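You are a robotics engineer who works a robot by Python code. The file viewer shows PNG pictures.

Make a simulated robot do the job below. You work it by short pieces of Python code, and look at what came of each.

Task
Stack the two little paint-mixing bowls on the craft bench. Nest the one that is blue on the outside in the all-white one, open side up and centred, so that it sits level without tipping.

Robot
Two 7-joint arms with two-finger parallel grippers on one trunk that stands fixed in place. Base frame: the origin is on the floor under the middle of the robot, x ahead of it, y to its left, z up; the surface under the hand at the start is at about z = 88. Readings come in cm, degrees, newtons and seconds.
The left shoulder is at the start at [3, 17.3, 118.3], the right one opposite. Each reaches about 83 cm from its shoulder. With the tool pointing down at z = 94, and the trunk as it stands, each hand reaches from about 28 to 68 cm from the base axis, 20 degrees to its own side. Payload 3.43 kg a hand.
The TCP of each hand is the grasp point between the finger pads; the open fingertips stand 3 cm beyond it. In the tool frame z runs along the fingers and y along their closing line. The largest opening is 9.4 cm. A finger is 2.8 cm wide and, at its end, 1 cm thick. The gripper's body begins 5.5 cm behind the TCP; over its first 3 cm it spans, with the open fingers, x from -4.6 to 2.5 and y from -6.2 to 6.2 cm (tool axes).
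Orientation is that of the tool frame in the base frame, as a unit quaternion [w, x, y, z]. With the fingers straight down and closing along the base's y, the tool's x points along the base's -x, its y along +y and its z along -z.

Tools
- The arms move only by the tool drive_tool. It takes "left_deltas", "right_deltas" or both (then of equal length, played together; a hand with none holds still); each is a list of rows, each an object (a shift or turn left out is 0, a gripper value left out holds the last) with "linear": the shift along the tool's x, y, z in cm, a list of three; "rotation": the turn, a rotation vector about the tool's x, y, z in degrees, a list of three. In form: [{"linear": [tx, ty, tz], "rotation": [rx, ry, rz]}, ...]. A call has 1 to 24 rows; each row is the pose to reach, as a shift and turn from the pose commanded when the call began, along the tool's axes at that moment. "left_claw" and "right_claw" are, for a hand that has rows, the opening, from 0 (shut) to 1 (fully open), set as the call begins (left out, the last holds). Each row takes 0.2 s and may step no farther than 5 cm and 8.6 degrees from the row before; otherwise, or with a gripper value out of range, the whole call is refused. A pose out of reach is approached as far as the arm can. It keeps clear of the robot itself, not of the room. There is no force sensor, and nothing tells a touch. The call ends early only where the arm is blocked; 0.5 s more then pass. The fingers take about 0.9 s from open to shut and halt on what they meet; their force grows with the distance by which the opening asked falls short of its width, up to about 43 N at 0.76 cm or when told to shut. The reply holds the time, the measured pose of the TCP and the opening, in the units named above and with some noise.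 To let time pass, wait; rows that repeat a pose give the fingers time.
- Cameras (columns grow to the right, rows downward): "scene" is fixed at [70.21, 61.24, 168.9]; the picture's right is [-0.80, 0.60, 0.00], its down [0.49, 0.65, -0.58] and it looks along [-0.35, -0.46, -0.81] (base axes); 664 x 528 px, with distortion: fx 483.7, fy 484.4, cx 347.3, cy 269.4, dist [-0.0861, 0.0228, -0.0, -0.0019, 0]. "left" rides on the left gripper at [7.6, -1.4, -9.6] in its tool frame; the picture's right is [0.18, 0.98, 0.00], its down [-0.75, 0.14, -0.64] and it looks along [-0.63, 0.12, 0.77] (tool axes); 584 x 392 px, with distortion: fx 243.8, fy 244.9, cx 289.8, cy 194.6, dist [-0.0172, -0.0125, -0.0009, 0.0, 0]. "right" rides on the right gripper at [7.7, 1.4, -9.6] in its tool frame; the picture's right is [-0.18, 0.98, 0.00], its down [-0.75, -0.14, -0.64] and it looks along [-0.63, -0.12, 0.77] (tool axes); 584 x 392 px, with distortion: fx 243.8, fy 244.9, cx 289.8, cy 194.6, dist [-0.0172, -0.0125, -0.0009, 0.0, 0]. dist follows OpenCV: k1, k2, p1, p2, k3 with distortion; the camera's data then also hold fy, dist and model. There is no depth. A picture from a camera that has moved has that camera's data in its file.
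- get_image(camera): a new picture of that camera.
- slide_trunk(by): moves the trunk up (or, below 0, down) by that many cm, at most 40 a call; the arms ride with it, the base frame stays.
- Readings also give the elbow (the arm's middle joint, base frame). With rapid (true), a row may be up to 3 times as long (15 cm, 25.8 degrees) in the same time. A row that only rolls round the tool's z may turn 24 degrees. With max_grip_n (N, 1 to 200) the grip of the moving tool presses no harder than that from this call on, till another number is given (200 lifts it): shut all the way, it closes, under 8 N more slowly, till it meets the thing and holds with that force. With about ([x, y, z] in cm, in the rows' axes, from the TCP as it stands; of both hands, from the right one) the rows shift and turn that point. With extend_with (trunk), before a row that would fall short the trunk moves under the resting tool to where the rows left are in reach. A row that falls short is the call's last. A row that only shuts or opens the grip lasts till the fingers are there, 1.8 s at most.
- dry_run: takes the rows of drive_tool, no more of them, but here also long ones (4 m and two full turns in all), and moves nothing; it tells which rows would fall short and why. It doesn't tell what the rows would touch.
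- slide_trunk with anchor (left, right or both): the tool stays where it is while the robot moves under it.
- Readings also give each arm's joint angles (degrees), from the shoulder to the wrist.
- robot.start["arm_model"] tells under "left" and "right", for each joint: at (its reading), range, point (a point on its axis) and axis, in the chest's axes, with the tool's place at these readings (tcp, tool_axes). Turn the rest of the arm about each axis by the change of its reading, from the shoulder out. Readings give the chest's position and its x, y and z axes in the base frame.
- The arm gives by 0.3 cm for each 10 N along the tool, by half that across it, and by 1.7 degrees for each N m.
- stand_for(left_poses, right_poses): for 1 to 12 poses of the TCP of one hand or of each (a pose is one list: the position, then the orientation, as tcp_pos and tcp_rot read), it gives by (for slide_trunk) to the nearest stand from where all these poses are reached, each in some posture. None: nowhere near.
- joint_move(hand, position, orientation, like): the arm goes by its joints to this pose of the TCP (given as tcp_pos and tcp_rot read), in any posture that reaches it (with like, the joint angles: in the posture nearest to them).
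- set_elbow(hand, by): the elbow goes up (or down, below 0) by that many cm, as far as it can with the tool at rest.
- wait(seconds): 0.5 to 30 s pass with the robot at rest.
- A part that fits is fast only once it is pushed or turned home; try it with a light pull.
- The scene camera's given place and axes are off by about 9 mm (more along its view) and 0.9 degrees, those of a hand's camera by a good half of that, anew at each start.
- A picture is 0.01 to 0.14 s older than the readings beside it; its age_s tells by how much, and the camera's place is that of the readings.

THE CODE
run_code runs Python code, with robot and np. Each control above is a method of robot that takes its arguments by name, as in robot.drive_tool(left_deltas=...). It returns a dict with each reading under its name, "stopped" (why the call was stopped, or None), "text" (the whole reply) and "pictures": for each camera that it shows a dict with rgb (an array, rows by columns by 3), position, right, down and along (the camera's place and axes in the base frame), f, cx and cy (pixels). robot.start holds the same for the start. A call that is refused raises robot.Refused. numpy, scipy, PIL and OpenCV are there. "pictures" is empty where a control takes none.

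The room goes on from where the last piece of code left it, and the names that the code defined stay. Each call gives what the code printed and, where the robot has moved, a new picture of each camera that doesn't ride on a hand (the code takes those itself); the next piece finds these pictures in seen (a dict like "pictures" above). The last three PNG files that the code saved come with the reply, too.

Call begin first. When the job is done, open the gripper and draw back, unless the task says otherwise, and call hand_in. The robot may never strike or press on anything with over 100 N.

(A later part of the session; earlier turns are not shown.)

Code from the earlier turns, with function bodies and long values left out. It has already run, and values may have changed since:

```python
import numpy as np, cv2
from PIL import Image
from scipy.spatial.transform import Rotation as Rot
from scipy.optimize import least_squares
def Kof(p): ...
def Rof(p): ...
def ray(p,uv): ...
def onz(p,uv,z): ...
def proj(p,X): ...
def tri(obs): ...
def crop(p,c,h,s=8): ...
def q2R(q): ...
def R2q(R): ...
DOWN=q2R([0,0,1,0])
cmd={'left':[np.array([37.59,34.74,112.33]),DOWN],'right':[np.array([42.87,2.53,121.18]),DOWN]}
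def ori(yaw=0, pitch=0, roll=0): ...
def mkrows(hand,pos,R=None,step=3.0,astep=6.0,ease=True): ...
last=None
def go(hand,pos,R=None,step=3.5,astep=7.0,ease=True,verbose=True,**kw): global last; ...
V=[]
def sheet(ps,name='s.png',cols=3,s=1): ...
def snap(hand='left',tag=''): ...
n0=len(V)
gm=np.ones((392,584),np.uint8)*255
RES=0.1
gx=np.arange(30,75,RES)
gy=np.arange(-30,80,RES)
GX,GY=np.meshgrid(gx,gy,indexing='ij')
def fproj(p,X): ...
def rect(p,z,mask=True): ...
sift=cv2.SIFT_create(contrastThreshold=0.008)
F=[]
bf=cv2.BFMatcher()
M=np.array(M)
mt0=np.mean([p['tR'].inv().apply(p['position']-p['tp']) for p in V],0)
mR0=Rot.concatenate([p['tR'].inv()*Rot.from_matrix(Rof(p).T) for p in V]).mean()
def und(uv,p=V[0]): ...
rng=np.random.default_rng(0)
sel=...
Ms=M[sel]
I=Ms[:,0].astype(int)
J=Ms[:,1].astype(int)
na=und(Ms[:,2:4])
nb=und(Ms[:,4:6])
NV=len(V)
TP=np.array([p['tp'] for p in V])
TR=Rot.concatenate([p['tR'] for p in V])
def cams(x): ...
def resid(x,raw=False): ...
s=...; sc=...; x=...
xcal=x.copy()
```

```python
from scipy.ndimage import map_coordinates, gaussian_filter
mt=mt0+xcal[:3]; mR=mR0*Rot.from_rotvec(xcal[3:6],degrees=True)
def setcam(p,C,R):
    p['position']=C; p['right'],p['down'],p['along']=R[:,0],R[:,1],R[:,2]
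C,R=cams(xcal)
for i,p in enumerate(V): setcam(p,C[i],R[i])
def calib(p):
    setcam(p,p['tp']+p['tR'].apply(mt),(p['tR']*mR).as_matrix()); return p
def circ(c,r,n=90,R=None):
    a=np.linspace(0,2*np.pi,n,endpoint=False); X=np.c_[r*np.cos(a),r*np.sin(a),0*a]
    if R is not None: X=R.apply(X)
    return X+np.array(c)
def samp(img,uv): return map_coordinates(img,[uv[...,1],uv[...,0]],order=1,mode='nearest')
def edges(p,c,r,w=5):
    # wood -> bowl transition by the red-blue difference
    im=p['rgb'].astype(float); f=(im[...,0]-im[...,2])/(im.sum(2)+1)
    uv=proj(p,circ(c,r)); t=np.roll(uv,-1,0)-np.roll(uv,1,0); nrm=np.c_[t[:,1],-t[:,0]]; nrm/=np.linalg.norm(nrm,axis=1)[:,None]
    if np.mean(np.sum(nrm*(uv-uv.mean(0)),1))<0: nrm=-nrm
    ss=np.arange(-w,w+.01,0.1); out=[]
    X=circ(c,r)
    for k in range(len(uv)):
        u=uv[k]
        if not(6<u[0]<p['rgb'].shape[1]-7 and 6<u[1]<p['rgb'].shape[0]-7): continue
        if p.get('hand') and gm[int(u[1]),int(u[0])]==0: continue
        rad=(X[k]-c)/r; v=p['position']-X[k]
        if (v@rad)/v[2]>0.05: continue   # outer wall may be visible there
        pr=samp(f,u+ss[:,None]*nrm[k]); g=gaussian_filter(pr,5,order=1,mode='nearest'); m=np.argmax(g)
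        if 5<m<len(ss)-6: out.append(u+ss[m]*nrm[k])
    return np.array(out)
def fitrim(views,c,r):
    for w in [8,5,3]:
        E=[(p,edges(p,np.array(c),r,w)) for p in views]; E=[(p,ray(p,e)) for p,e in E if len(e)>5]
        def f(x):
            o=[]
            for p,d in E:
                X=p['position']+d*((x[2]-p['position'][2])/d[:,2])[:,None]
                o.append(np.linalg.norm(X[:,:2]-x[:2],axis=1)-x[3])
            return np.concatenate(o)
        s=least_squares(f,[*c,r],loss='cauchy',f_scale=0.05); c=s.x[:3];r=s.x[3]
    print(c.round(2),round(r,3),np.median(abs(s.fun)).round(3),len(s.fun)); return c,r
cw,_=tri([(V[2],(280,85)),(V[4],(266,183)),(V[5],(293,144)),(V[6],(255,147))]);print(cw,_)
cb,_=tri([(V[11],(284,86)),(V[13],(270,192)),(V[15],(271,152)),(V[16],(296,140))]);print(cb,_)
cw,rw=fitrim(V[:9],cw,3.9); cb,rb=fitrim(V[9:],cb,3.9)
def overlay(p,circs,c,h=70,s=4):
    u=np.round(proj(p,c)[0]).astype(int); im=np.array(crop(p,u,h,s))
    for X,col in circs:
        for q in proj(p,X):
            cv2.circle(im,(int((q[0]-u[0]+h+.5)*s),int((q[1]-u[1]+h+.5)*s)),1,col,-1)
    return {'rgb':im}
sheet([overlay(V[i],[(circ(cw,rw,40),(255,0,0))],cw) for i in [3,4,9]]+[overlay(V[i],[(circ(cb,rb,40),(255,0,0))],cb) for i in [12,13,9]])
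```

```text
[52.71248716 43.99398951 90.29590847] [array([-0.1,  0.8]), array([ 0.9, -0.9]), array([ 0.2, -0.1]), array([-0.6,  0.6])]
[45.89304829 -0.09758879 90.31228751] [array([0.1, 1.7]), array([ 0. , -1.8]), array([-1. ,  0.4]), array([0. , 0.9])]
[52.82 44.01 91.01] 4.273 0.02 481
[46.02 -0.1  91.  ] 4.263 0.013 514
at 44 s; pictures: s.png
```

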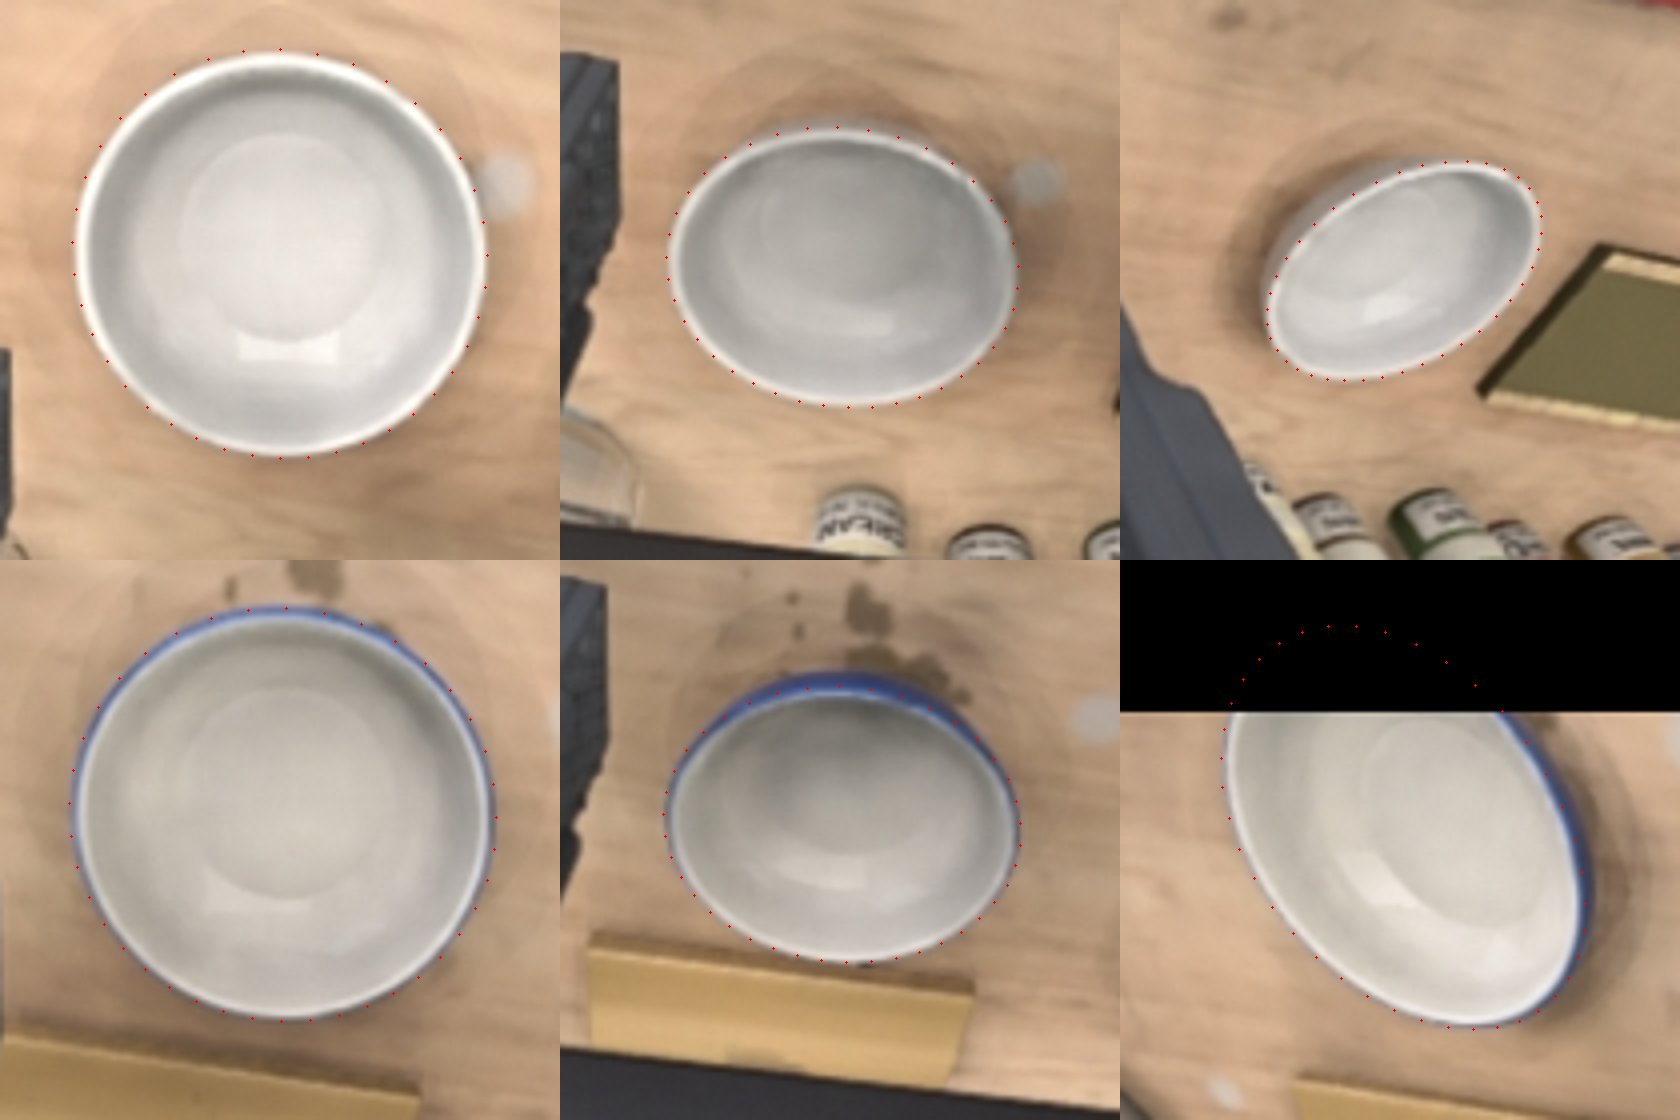

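```python
tc=dict(V[3]); setcam(tc,mt,mR.as_matrix())
im=np.array(Image.fromarray(V[13]['rgb']).crop((140,100,440,280)).resize((1500,900),Image.BICUBIC))
for y in [-4.69,4.69]:
    for z in [3,2,1,0]:
        for xx in [-1.4,0,1.4]:
            q=proj(tc,[xx,y,z])[0]; cv2.circle(im,(int((q[0]-140+.5)*5),int((q[1]-100+.5)*5)),3,(255,0,0) if z==3 else (255,255,0),-1)
Image.fromarray(im).save('f.png')
prof=[(4.26,91.0),(4.1,90.3),(3.7,89.5),(3.0,88.7),(2.2,88.0)]
cols=[(255,0,0),(0,255,0),(255,255,0),(0,255,255),(255,0,255)]
sheet([overlay(V[i],[(circ([c[0],c[1],z],r,60),col) for (r,z),col in zip(prof,cols)],c,45,8) for i,c in [(0,cb),(6,cb),(13,cb),(11,cw)]],cols=2)
```

```text
at 44 s; pictures: f.png, s.png
```

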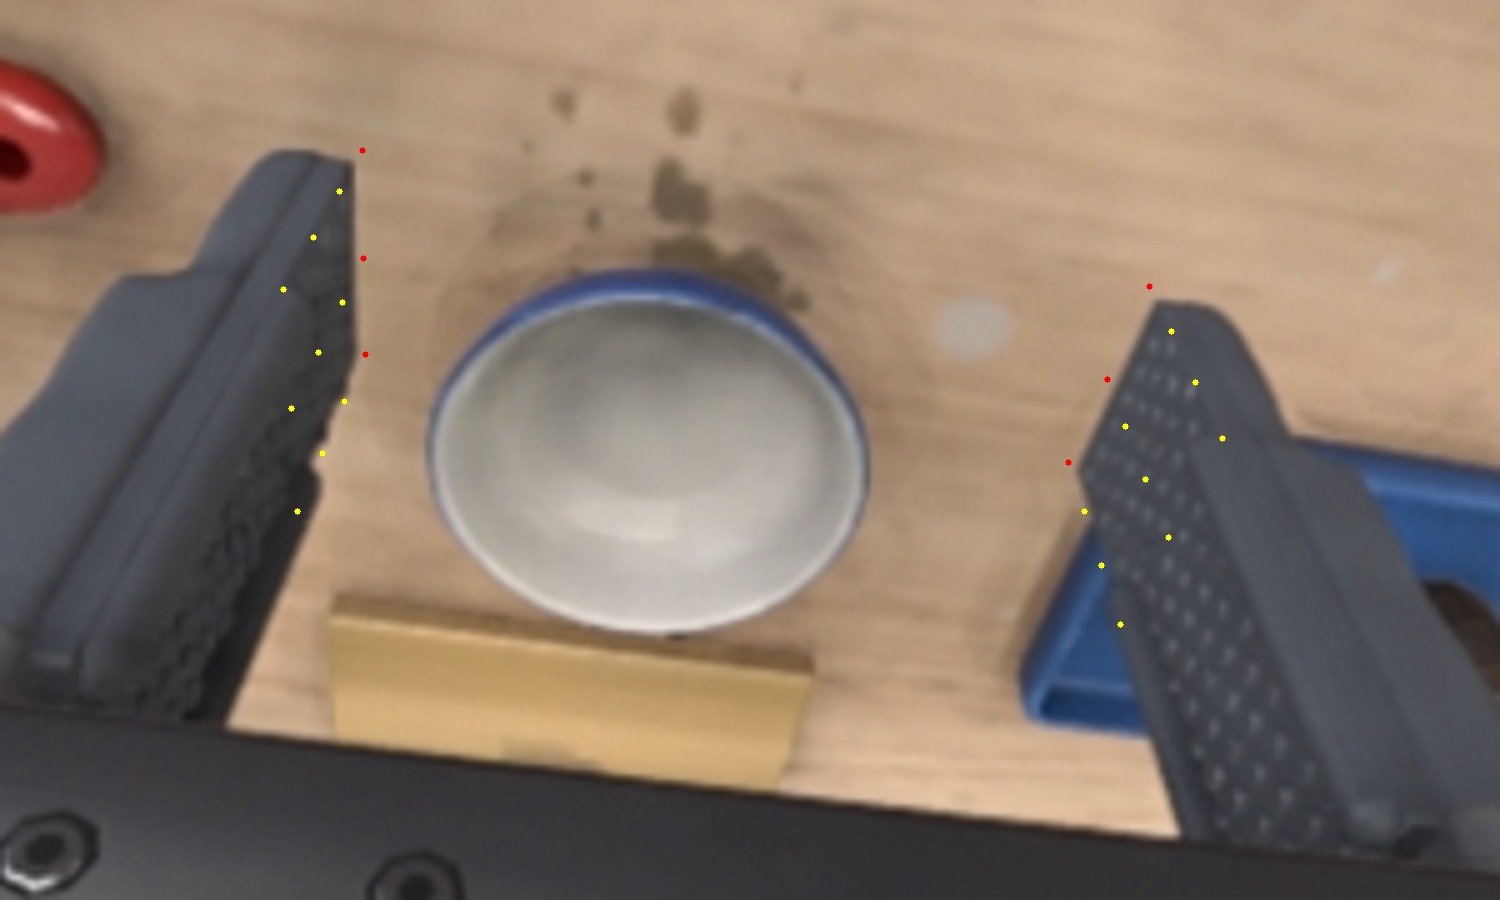

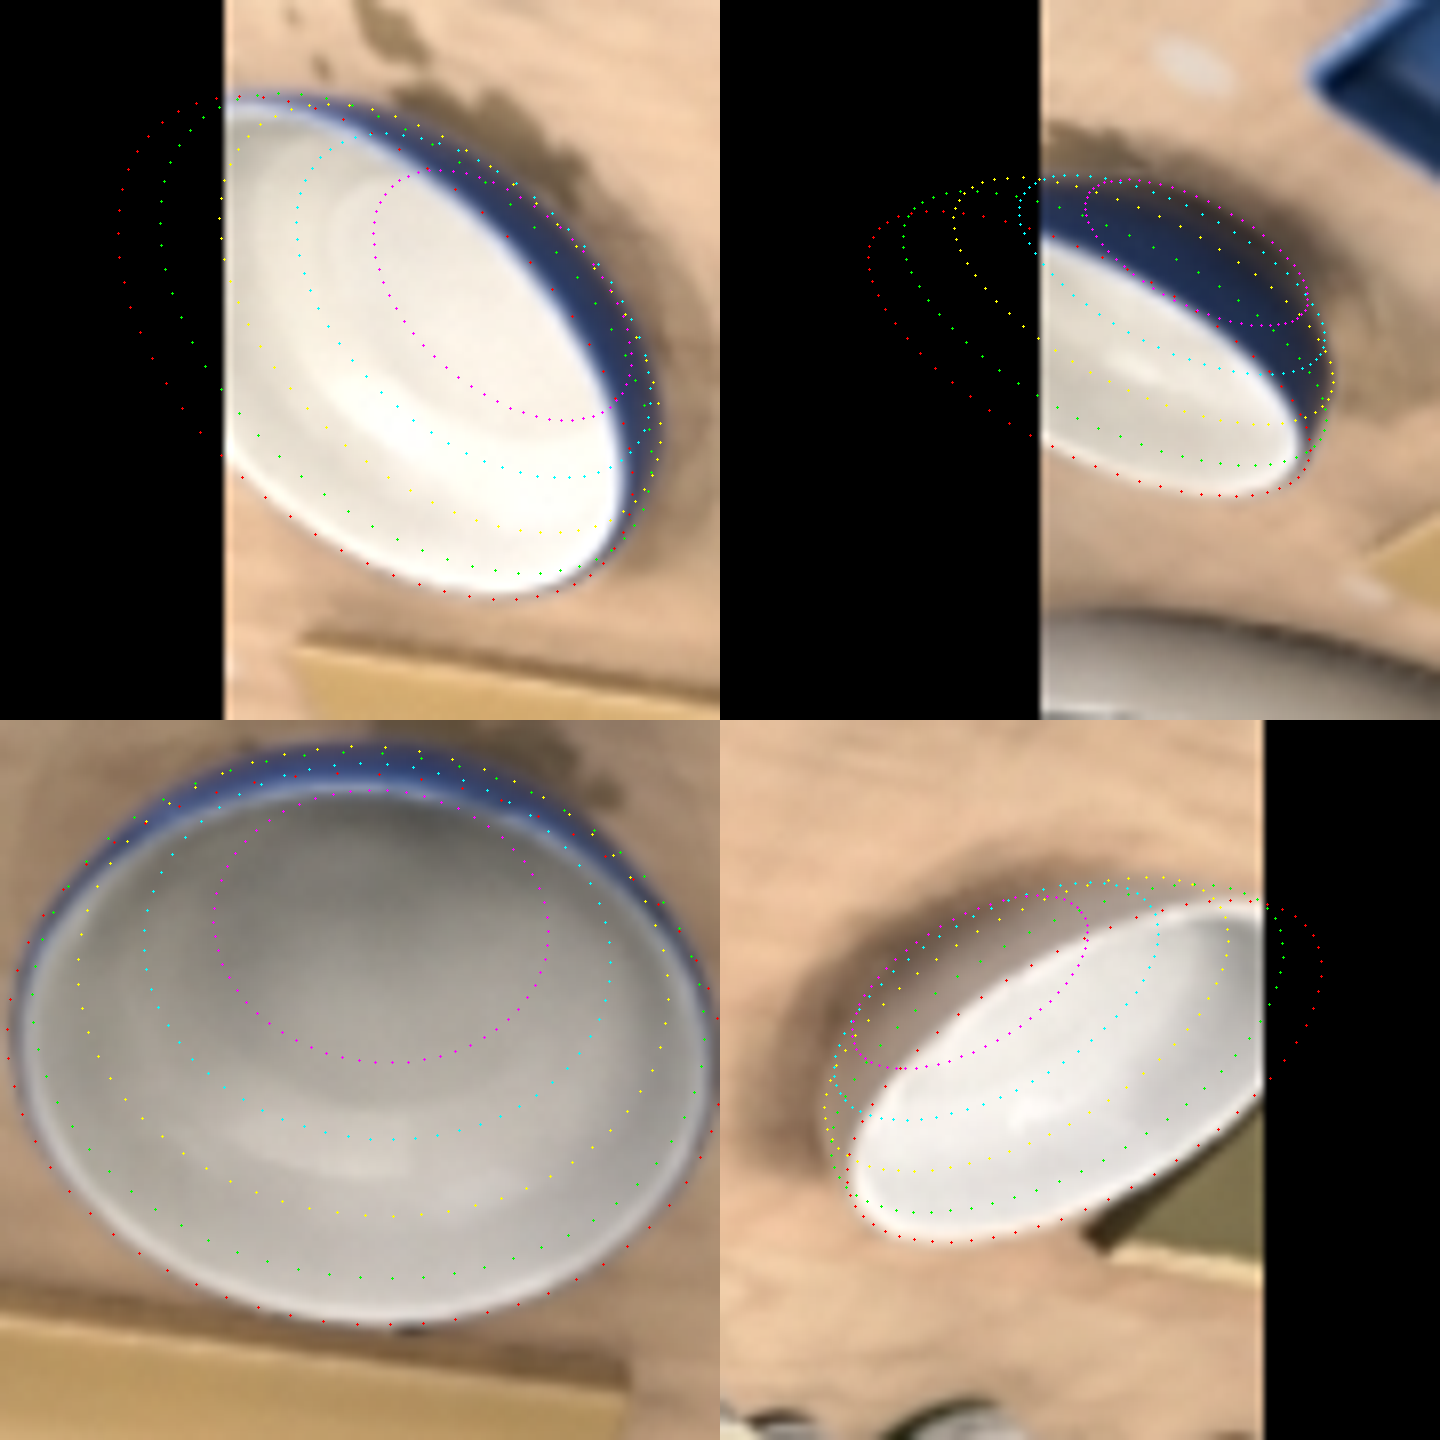

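```python
obs=np.array([(352,163),(356,350),(1157,302),(1080,468)])/5-0.5+[140,100]
def ff(x): return (proj(tc,[[x[0],x[3]-4.69,x[2]],[x[1],x[3]-4.69,x[2]],[x[0],x[3]+4.69,x[2]],[x[1],x[3]+4.69,x[2]]])-obs).ravel()
s=least_squares(ff,[1.4,-1.4,3,0]);print(s.x.round(2),s.fun.round(1))
go('left',[cb[0],cb[1],100],DOWN)
go('left',[cb[0],cb[1],95.2],DOWN,step=1.5)
p=calib(snap())
def big(p,name,circs=[],box=(110,40,470,290),s=4):
    im=np.array(Image.fromarray(p['rgb']).crop(box).resize(((box[2]-box[0])*s,(box[3]-box[1])*s),Image.BICUBIC))
    for X,col in circs:
        for q in proj(p,X): cv2.circle(im,(int((q[0]-box[0]+.5)*s),int((q[1]-box[1]+.5)*s)),2,col,-1)
    Image.fromarray(im).save(name)
big(p,'a.png',[(circ(cb,rb,36),(255,0,0))]);print(p['tp'])
```

```text
[ 1.42 -1.12  2.61 -0.02] [ 0.   0.1 -0.1  0.6 -0.1 -0.1  0.2 -0.7]
left [46.09, -0.11, 99.97] err [ 0.07 -0.01 -0.03] ang [-0.11  0.11  0.  ] open 9.38 t 45.5 []
left [46.15, -0.04, 95.32] err [0.13 0.06 0.12] ang [-0.11  0.11  0.  ] open 9.38 t 46.9 []
[ 4.614e+01 -6.000e-02  9.532e+01]
at 47 s; pictures: scene, a.png
```

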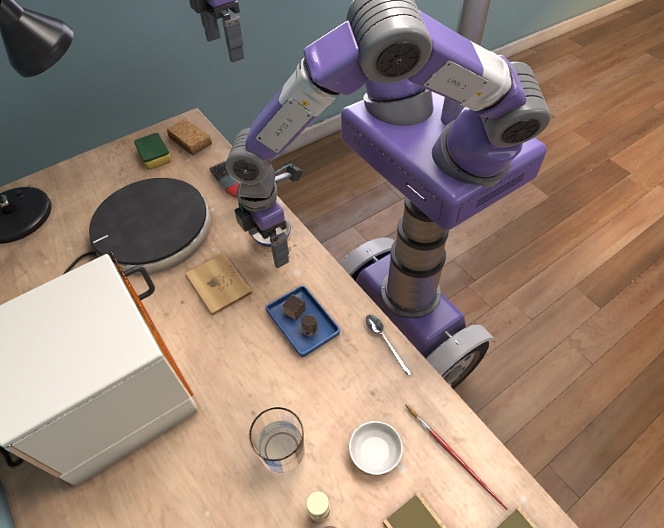

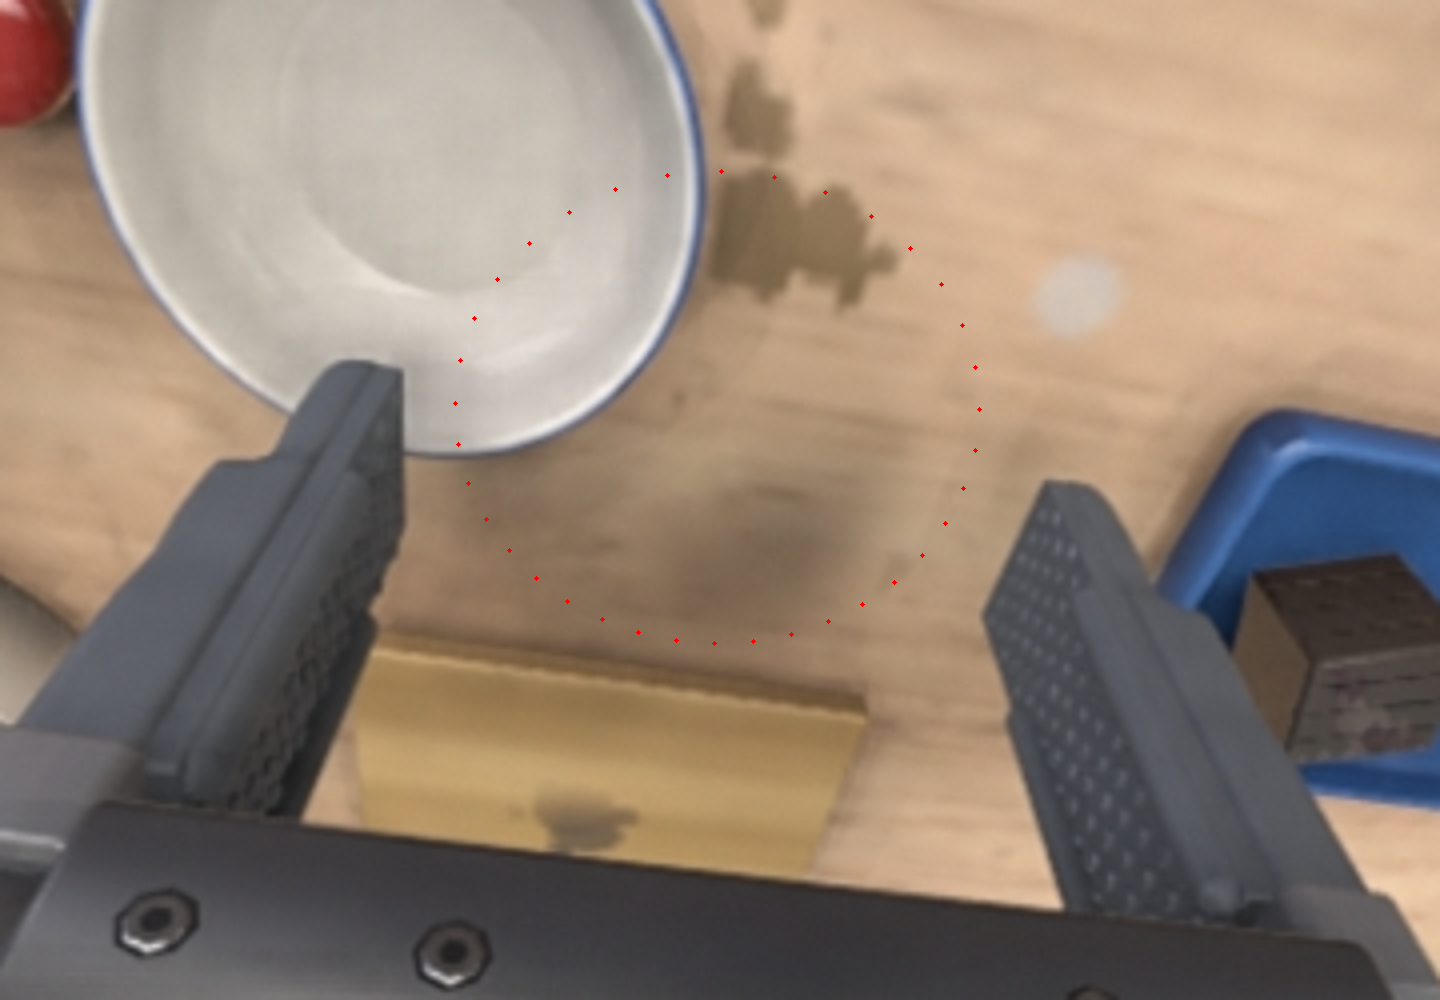

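```python
n1=len(V)-1
go('left',[cb[0],cb[1],102],DOWN,step=2); calib(snap())
go('left',[43,-4,103],DOWN); calib(snap())
go('left',[37,-4,101],DOWN); calib(snap())
go('left',[42,5,105],DOWN); calib(snap())
c0=onz(V[n1],[(208,67)],91)[0];print(c0)
sheet(V[n1:])
```

```text
left [46.03, -0.23, 101.97] err [ 0.01 -0.13 -0.03] ang [-0.11  0.   -0.11] open 9.38 t 48.8 []
left [42.9, -4.1, 102.89] err [-0.1  -0.1  -0.11] ang [-0.11  0.    0.  ] open 9.38 t 50.3 []
left [37.06, -3.92, 100.92] err [ 0.06  0.08 -0.08] ang [-0.11 -0.23  0.  ] open 9.38 t 51.7 []
left [41.94, 5.1, 104.85] err [-0.06  0.1  -0.15] ang [0.   0.23 0.11] open 9.38 t 53.6 []
[41.8587575  -5.25188545 91.        ]
at 54 s; pictures: scene, s.png
```

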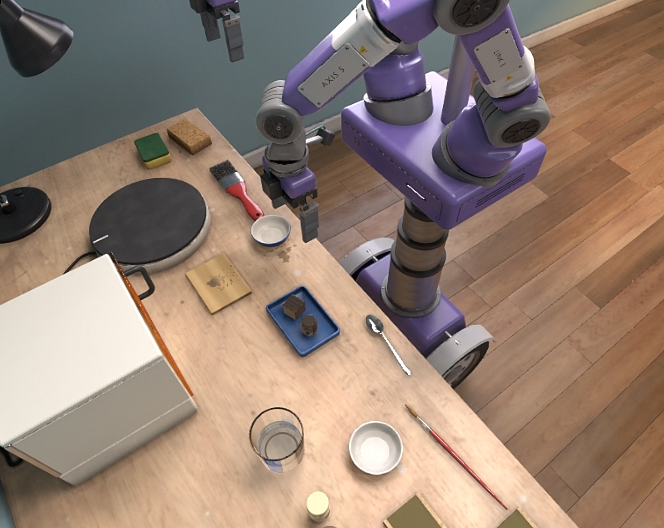

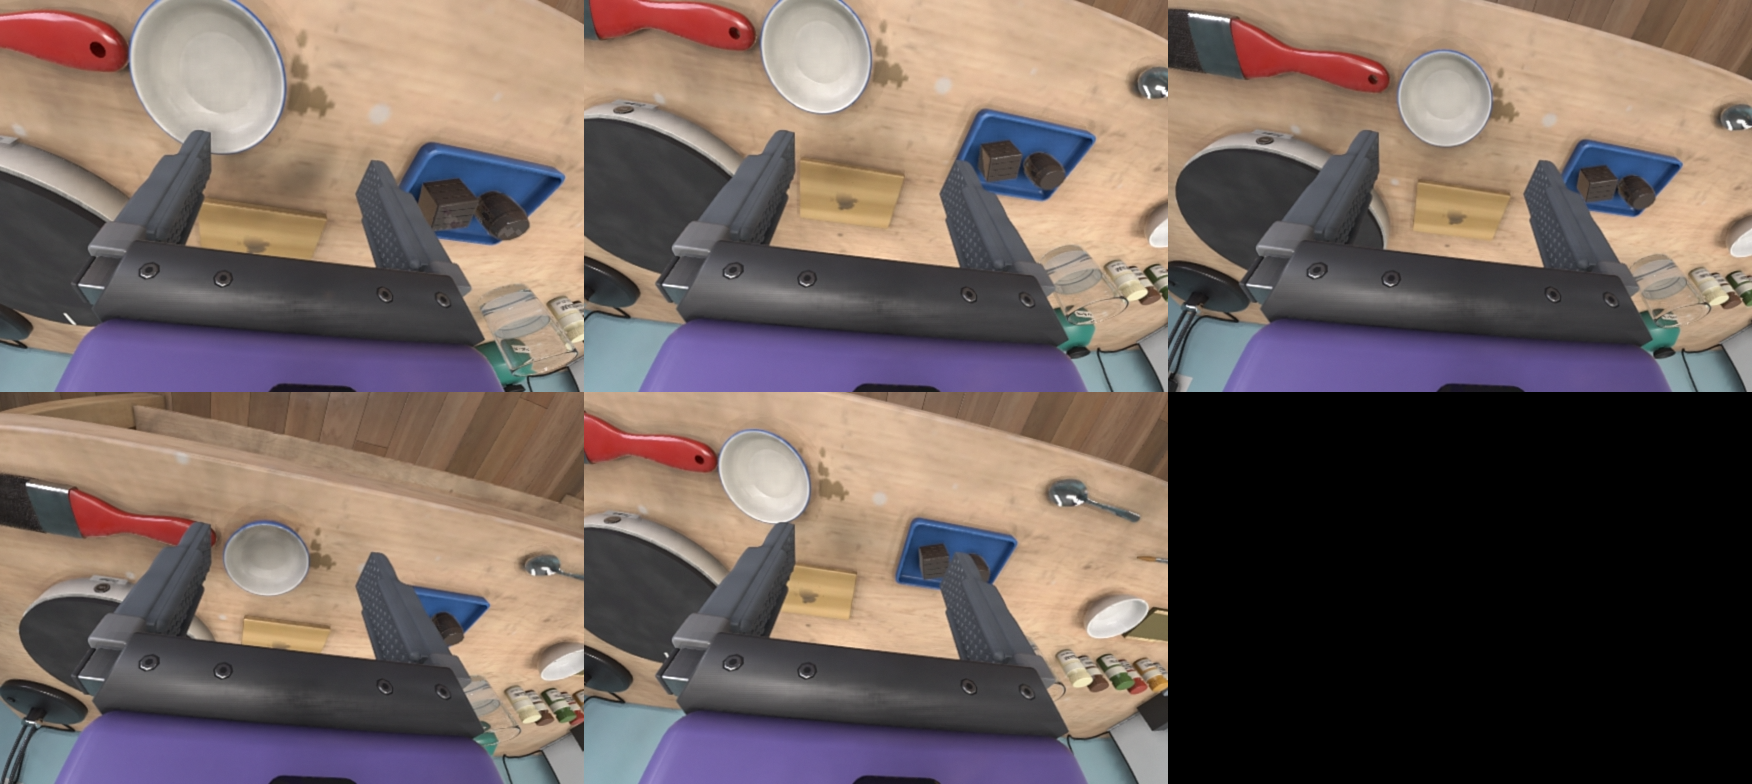

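```python
for i in range(n1,len(V)): 
    pass
cb,rb=fitrim(V[n1:],np.array([42.1,-5.0,91]),4.26)
print('brush tip',tri([(V[n1],(98,49)),(V[n1+2],(203,79)),(V[n1+4],(115,68))]))
go('left',[cb[0],cb[1],101],DOWN)
go('left',[cb[0],cb[1],95.2],DOWN,step=1.5)
p=calib(snap())
big(p,'a.png',[(circ(cb,rb,36),(255,0,0))]);print(p['tp'])
```

```text
[42.62 -5.25 90.88] 4.275 0.052 263
brush tip (array([ 42.42025813, -12.28896368,  88.72563238]), [array([ 1. , -2.4]), array([-0.2,  1. ]), array([-0.5,  0.5])])
left [42.65, -5.47, 100.95] err [ 0.03 -0.22 -0.05] ang [-0.11  0.23  0.11] open 9.38 t 55.7 []
left [42.63, -5.37, 95.22] err [ 0.01 -0.12  0.02] ang [-0.11  0.23  0.  ] open 9.38 t 57.3 []
[42.6  -5.42 95.22]
at 58 s; pictures: scene, a.png
```

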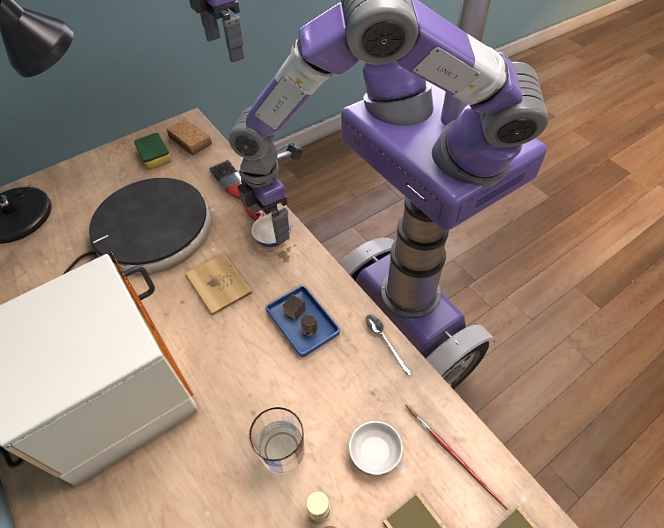

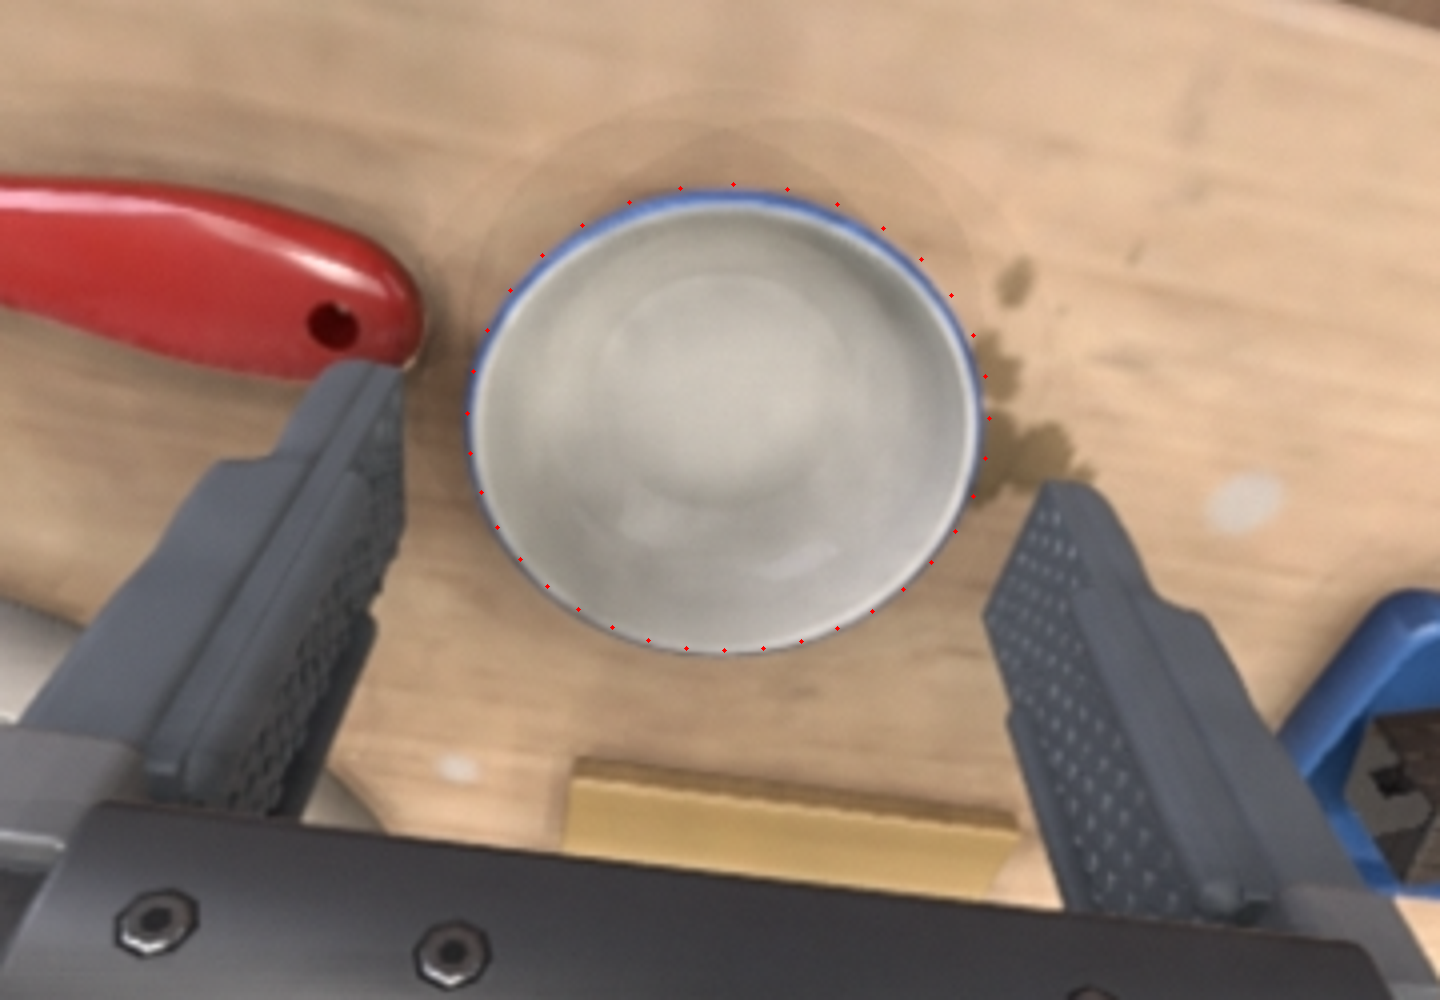

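```python
def fit1(p,c,r=4.265,fixz=None):
    c=np.array(c,float)
    for w in [8,5,3]:
        d=ray(p,edges(p,c,r,w))
        def f(x):
            z=x[2] if fixz is None else fixz
            X=p['position']+d*((z-p['position'][2])/d[:,2])[:,None]
            return np.r_[np.linalg.norm(X[:,:2]-x[:2],axis=1)-r,1e-3*(x[2]-z)]
        s=least_squares(f,c,loss='cauchy',f_scale=0.05); c=s.x
    print('fit',c.round(2),'rel tcp',(c-p['tp']).round(2),np.median(abs(s.fun)).round(3),len(d)); return c
c1=fit1(p,cb); c2=fit1(p,cb,fixz=91.0)
tgt=cmd['left'][0]+(c2-p['tp']); tgt[2]=93.15
print(tgt)
go('left',tgt,DOWN,step=0.6)
p=calib(snap()); c3=fit1(p,c2)
big(p,'a.png',[(circ(c2,4.265,36),(255,0,0))]);print(p['tp'])
```

```text
fit [42.68 -5.32 91.  ] rel tcp [ 0.08  0.1  -4.22] 0.012 63
fit [42.68 -5.32 91.  ] rel tcp [ 0.08  0.1  -4.22] 0.011 63
[42.70027039 -5.15323699 93.15      ]
left [42.67, -5.26, 93.13] err [-0.03 -0.11 -0.02] ang [-0.11  0.23  0.11] open 9.38 t 59.2 []
fit [42.59 -5.26 90.93] rel tcp [-0.06  0.01 -2.2 ] 0.016 49
[42.65 -5.27 93.13]
at 60 s; pictures: scene, a.png
```

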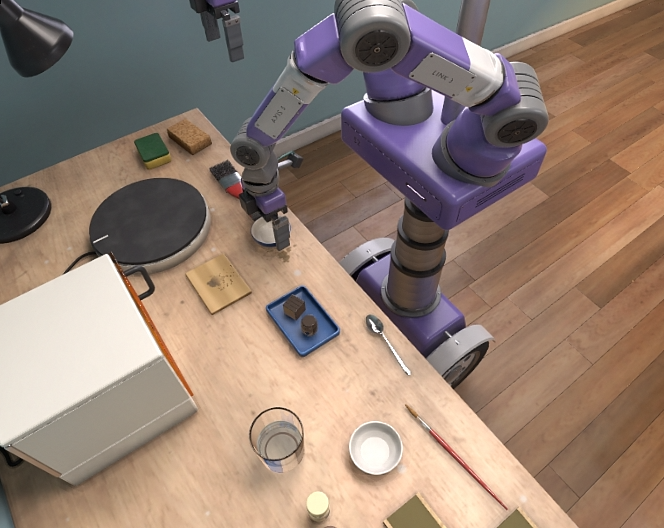

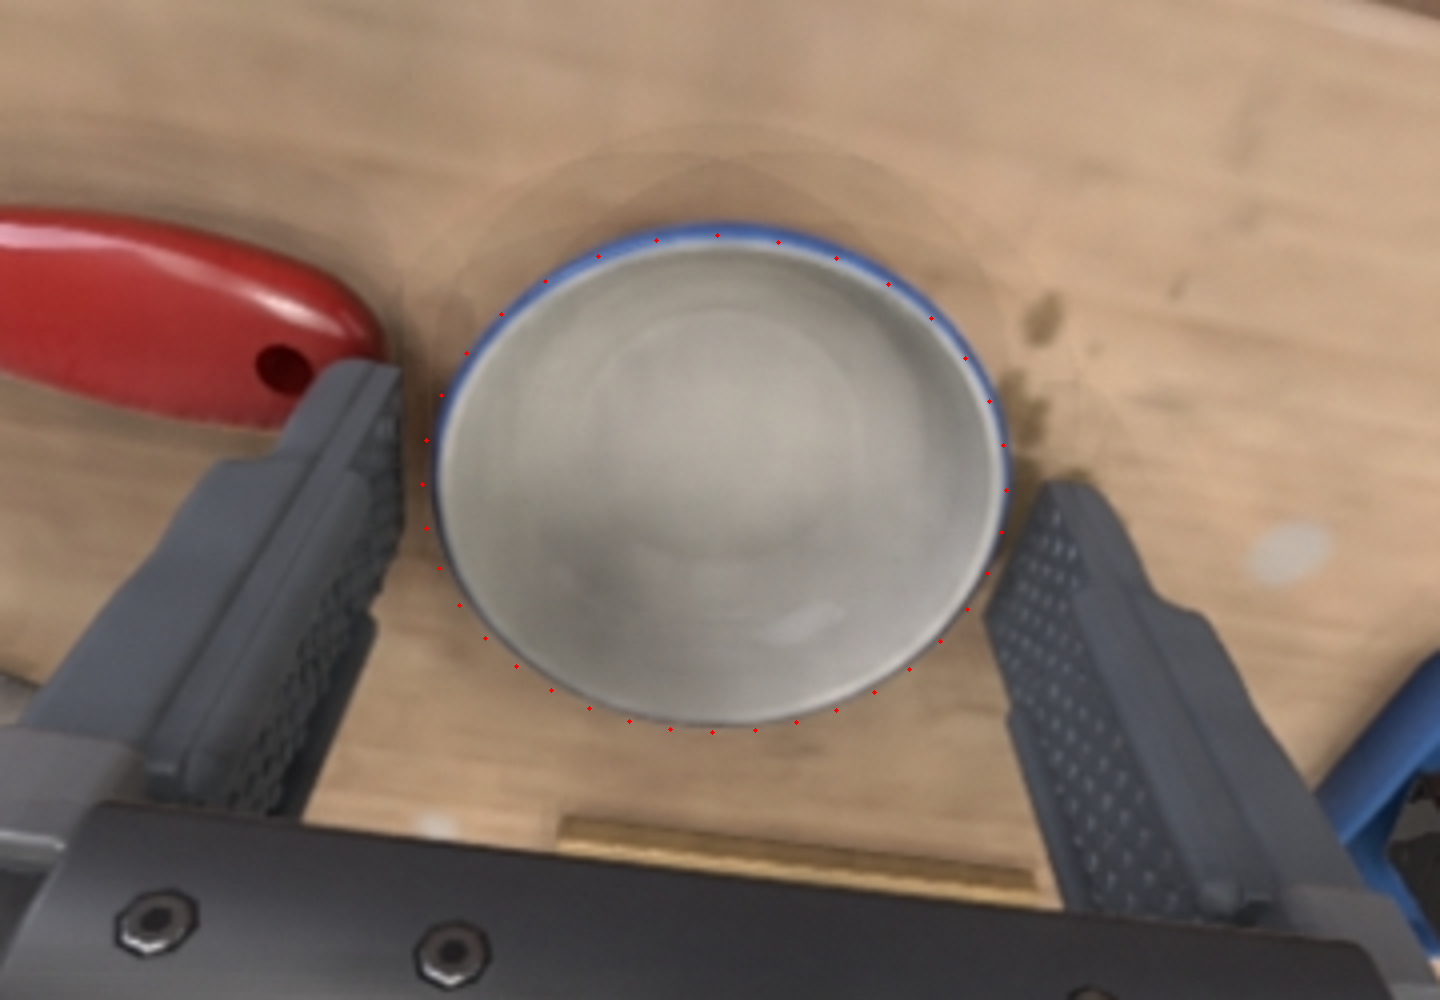

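```python
go('left',cmd['left'][0]+[0,0,-0.1],DOWN)
r=robot.drive_tool(left_deltas=[{}]*6,left_claw=0.0,max_grip_n=10)
print(r['text'])
p=calib(snap()); c4=fit1(p,c3)
big(p,'a.png',[(circ(c4,4.265,36),(255,0,0))]);print(p['tp'],p['open'])
```

```text
left [42.74, -5.22, 93.12] err [ 0.04 -0.07  0.07] ang [-0.11  0.23  0.11] open 9.38 t 60.1 []
clock: 62.5
left_tcp_pos: [42.69, -5.17, 93.12]
left_tcp_rot: [-0.001, 0.0, 1.0, 0.001]
left_opening: 8.38
left_joint angles: [-29.7, 58.6, -4.7, 98.5, -24.6, 34.9, 48.8]
left_elbow: [28.77, 8.76, 136.1]
right_tcp_pos: [35.0, -30.04, 121.14]
right_tcp_rot: [0.0, 0.0, 1.0, 0.0]
right_opening: 9.4
right_joint angles: [-15.4, -1.3, -22.0, 109.6, -21.7, 70.5, 0.6]
right_elbow: [6.05, -29.1, 148.44]
left joints allow a turn about the tool's z of: [250.0, -190.0]
trunk travel left (down, up): [-30.0, 11.0]
chest position: [-0.0, -0.06, 118.32]
chest axes: [[1.0, 0.0, 0.0], [0.0, 1.0, 0.0], [0.0, 0.0, 1.0]]
fit [42.7  -5.13 91.  ] rel tcp [ 0.01  0.04 -2.12] 0.017 47
[42.69 -5.17 93.12] 8.38
at 63 s; pictures: scene, a.png
```

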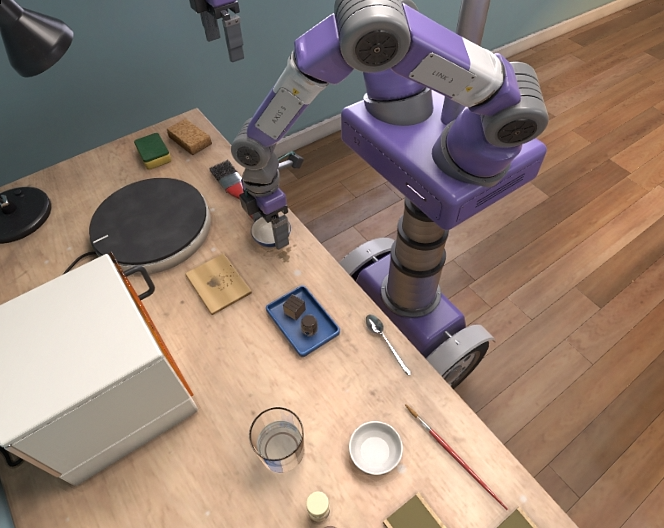

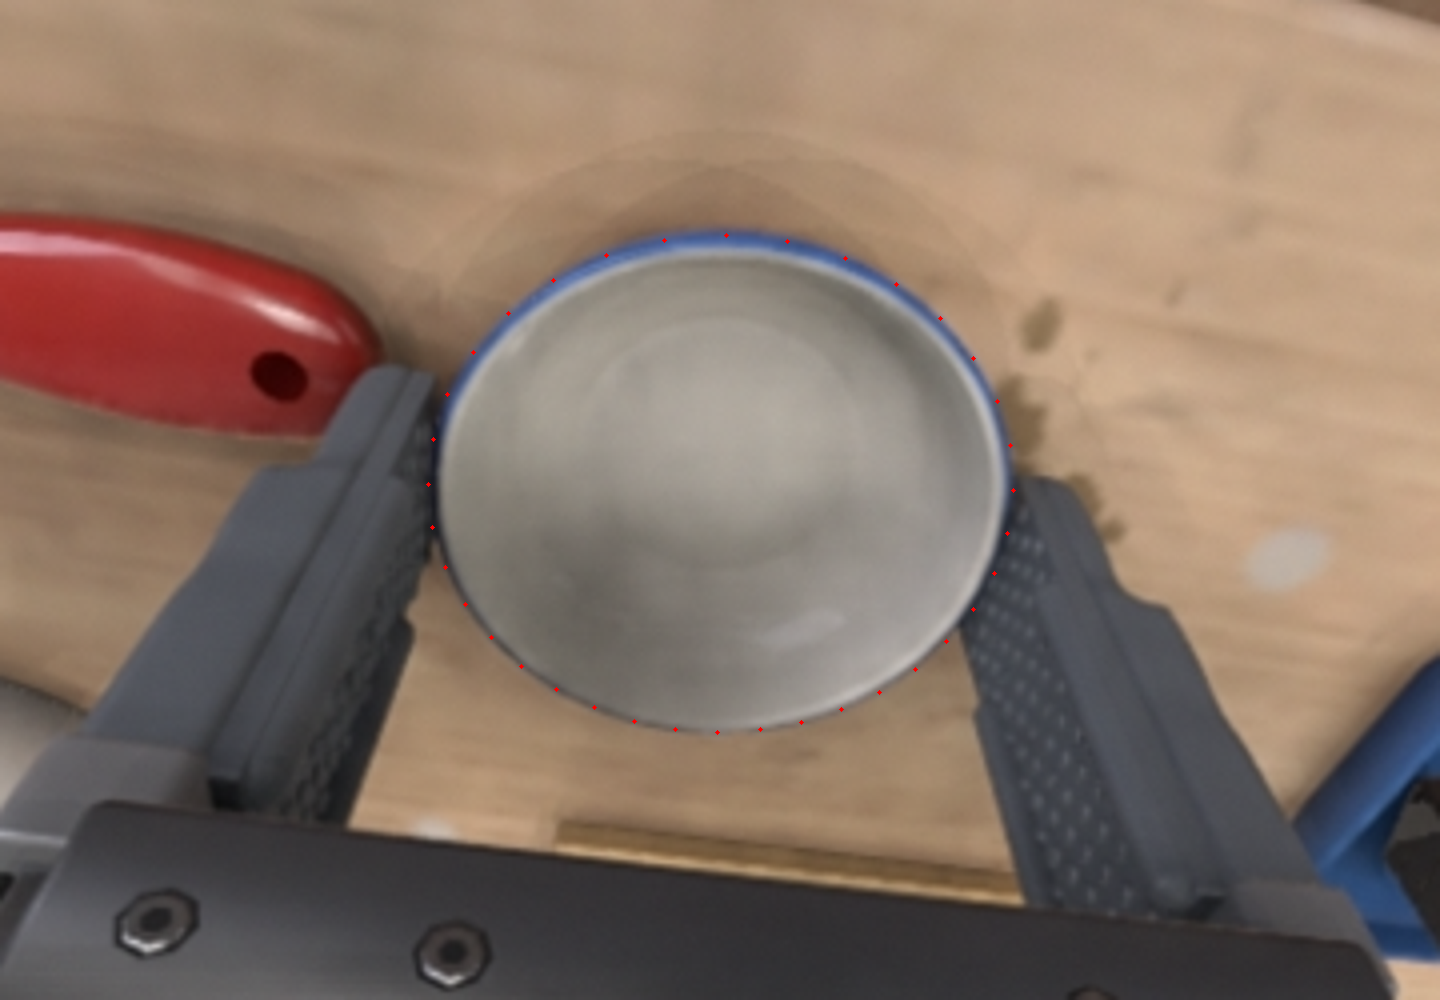

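```python
pg=p; rel=c4-p['tp']
go('left',cmd['left'][0]+[0,0,1.5],DOWN,step=0.5)
robot.wait(seconds=1.5)
p=calib(snap()); c5=fit1(p,p['tp']+rel)
big(p,'a.png',[(circ(p['tp']+rel,4.265,36),(255,0,0))]);print(p['tp'],p['open'])
```

```text
left [42.72, -5.21, 94.64] err [ 0.02 -0.06  0.09] ang [-0.11  0.11  0.  ] open 8.38 t 64.4 []
fit [42.75 -5.15 92.48] rel tcp [ 0.02  0.05 -2.15] 0.013 49
[42.73 -5.2  94.63] 8.38
at 66 s; pictures: scene, a.png
```

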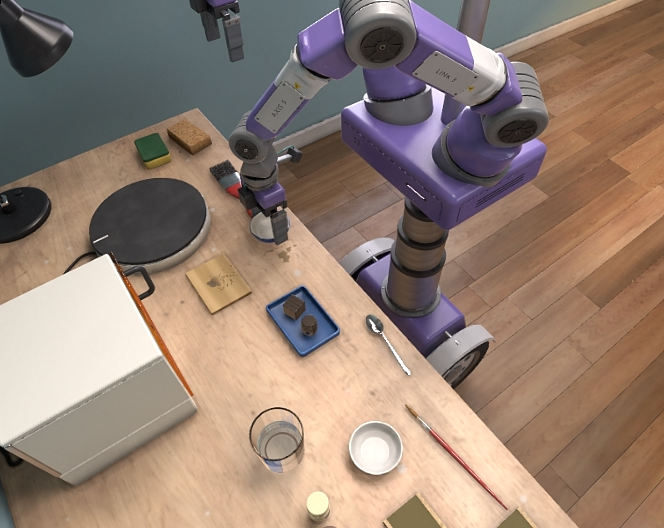

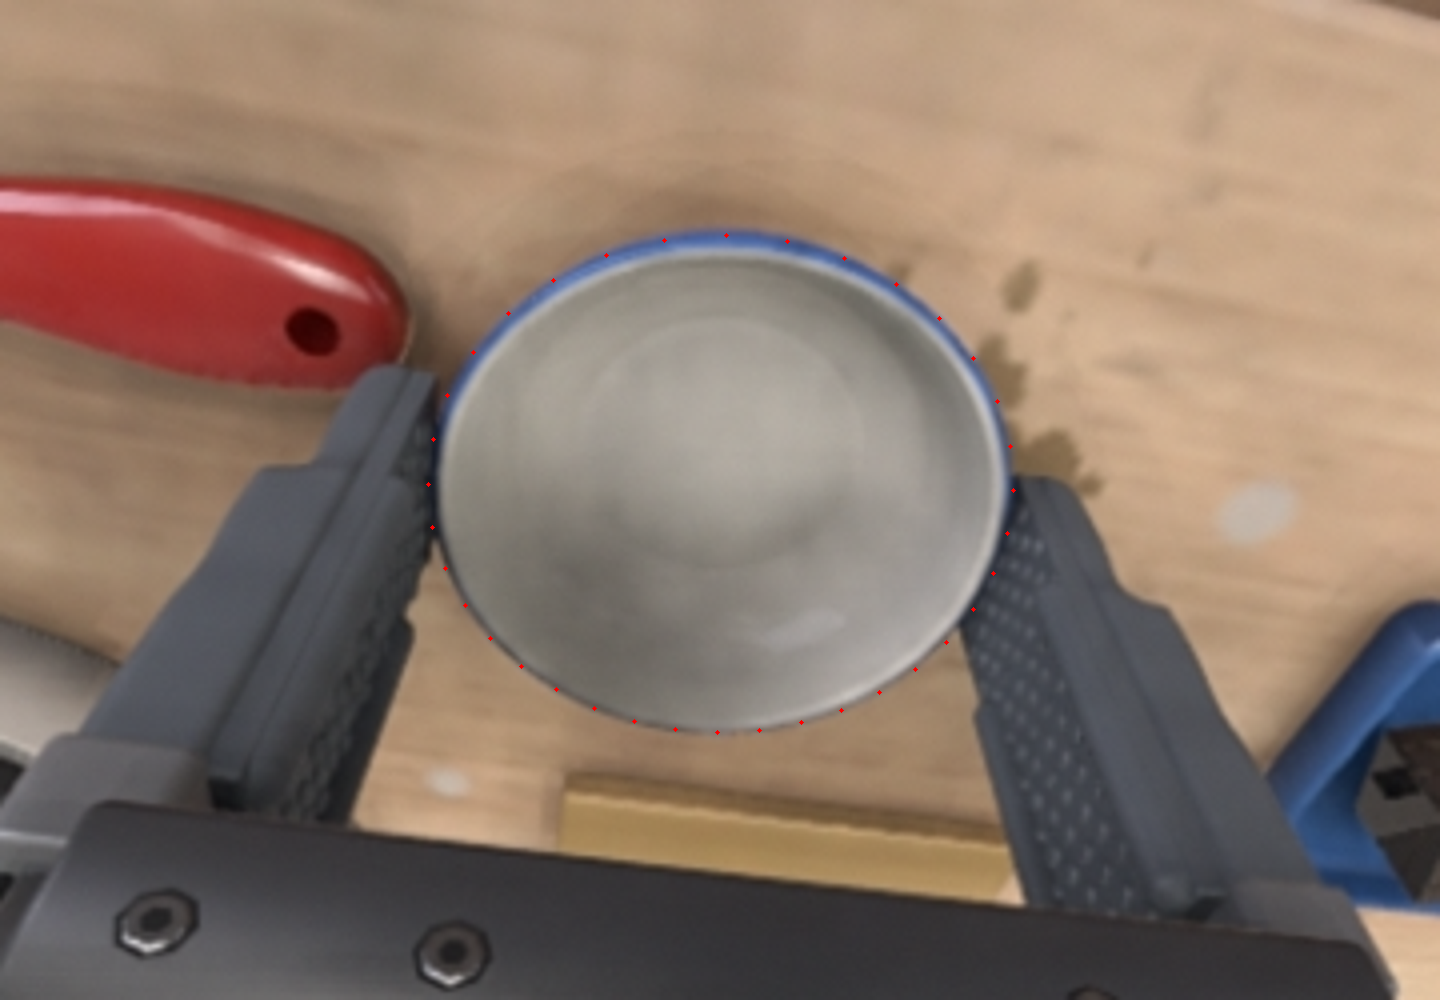

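```python
go('left',[42.7,-5.15,102],DOWN,step=1.5)
go('left',[50,36,102],DOWN,step=2.8)
p=calib(snap()); pa=p
go('left',[52.8,44,106],DOWN,step=2)
p=calib(snap())
for q,n in [(pa,'a.png'),(p,'b.png')]:
    big(q,n,[(circ(q['tp']+rel,4.265,36),(255,0,0)),(circ(cw,4.265,36),(0,160,0))],box=(110,0,470,260));print(q['tp'],q['open'])
```

```text
left [42.71, -5.1, 102.05] err [0.01 0.05 0.05] ang [0.   0.11 0.  ] open 8.38 t 68.3 []
left [49.99, 35.94, 101.94] err [-0.01 -0.06 -0.06] ang [0.   0.23 0.11] open 8.38 t 73.2 []
left [52.83, 43.89, 105.92] err [ 0.03 -0.11 -0.08] ang [0.   0.23 0.11] open 8.38 t 75.9 []
[ 50.    35.94 101.96] 8.38
[ 52.84  43.89 105.93] 8.38
at 76 s; pictures: scene, a.png, b.png
```

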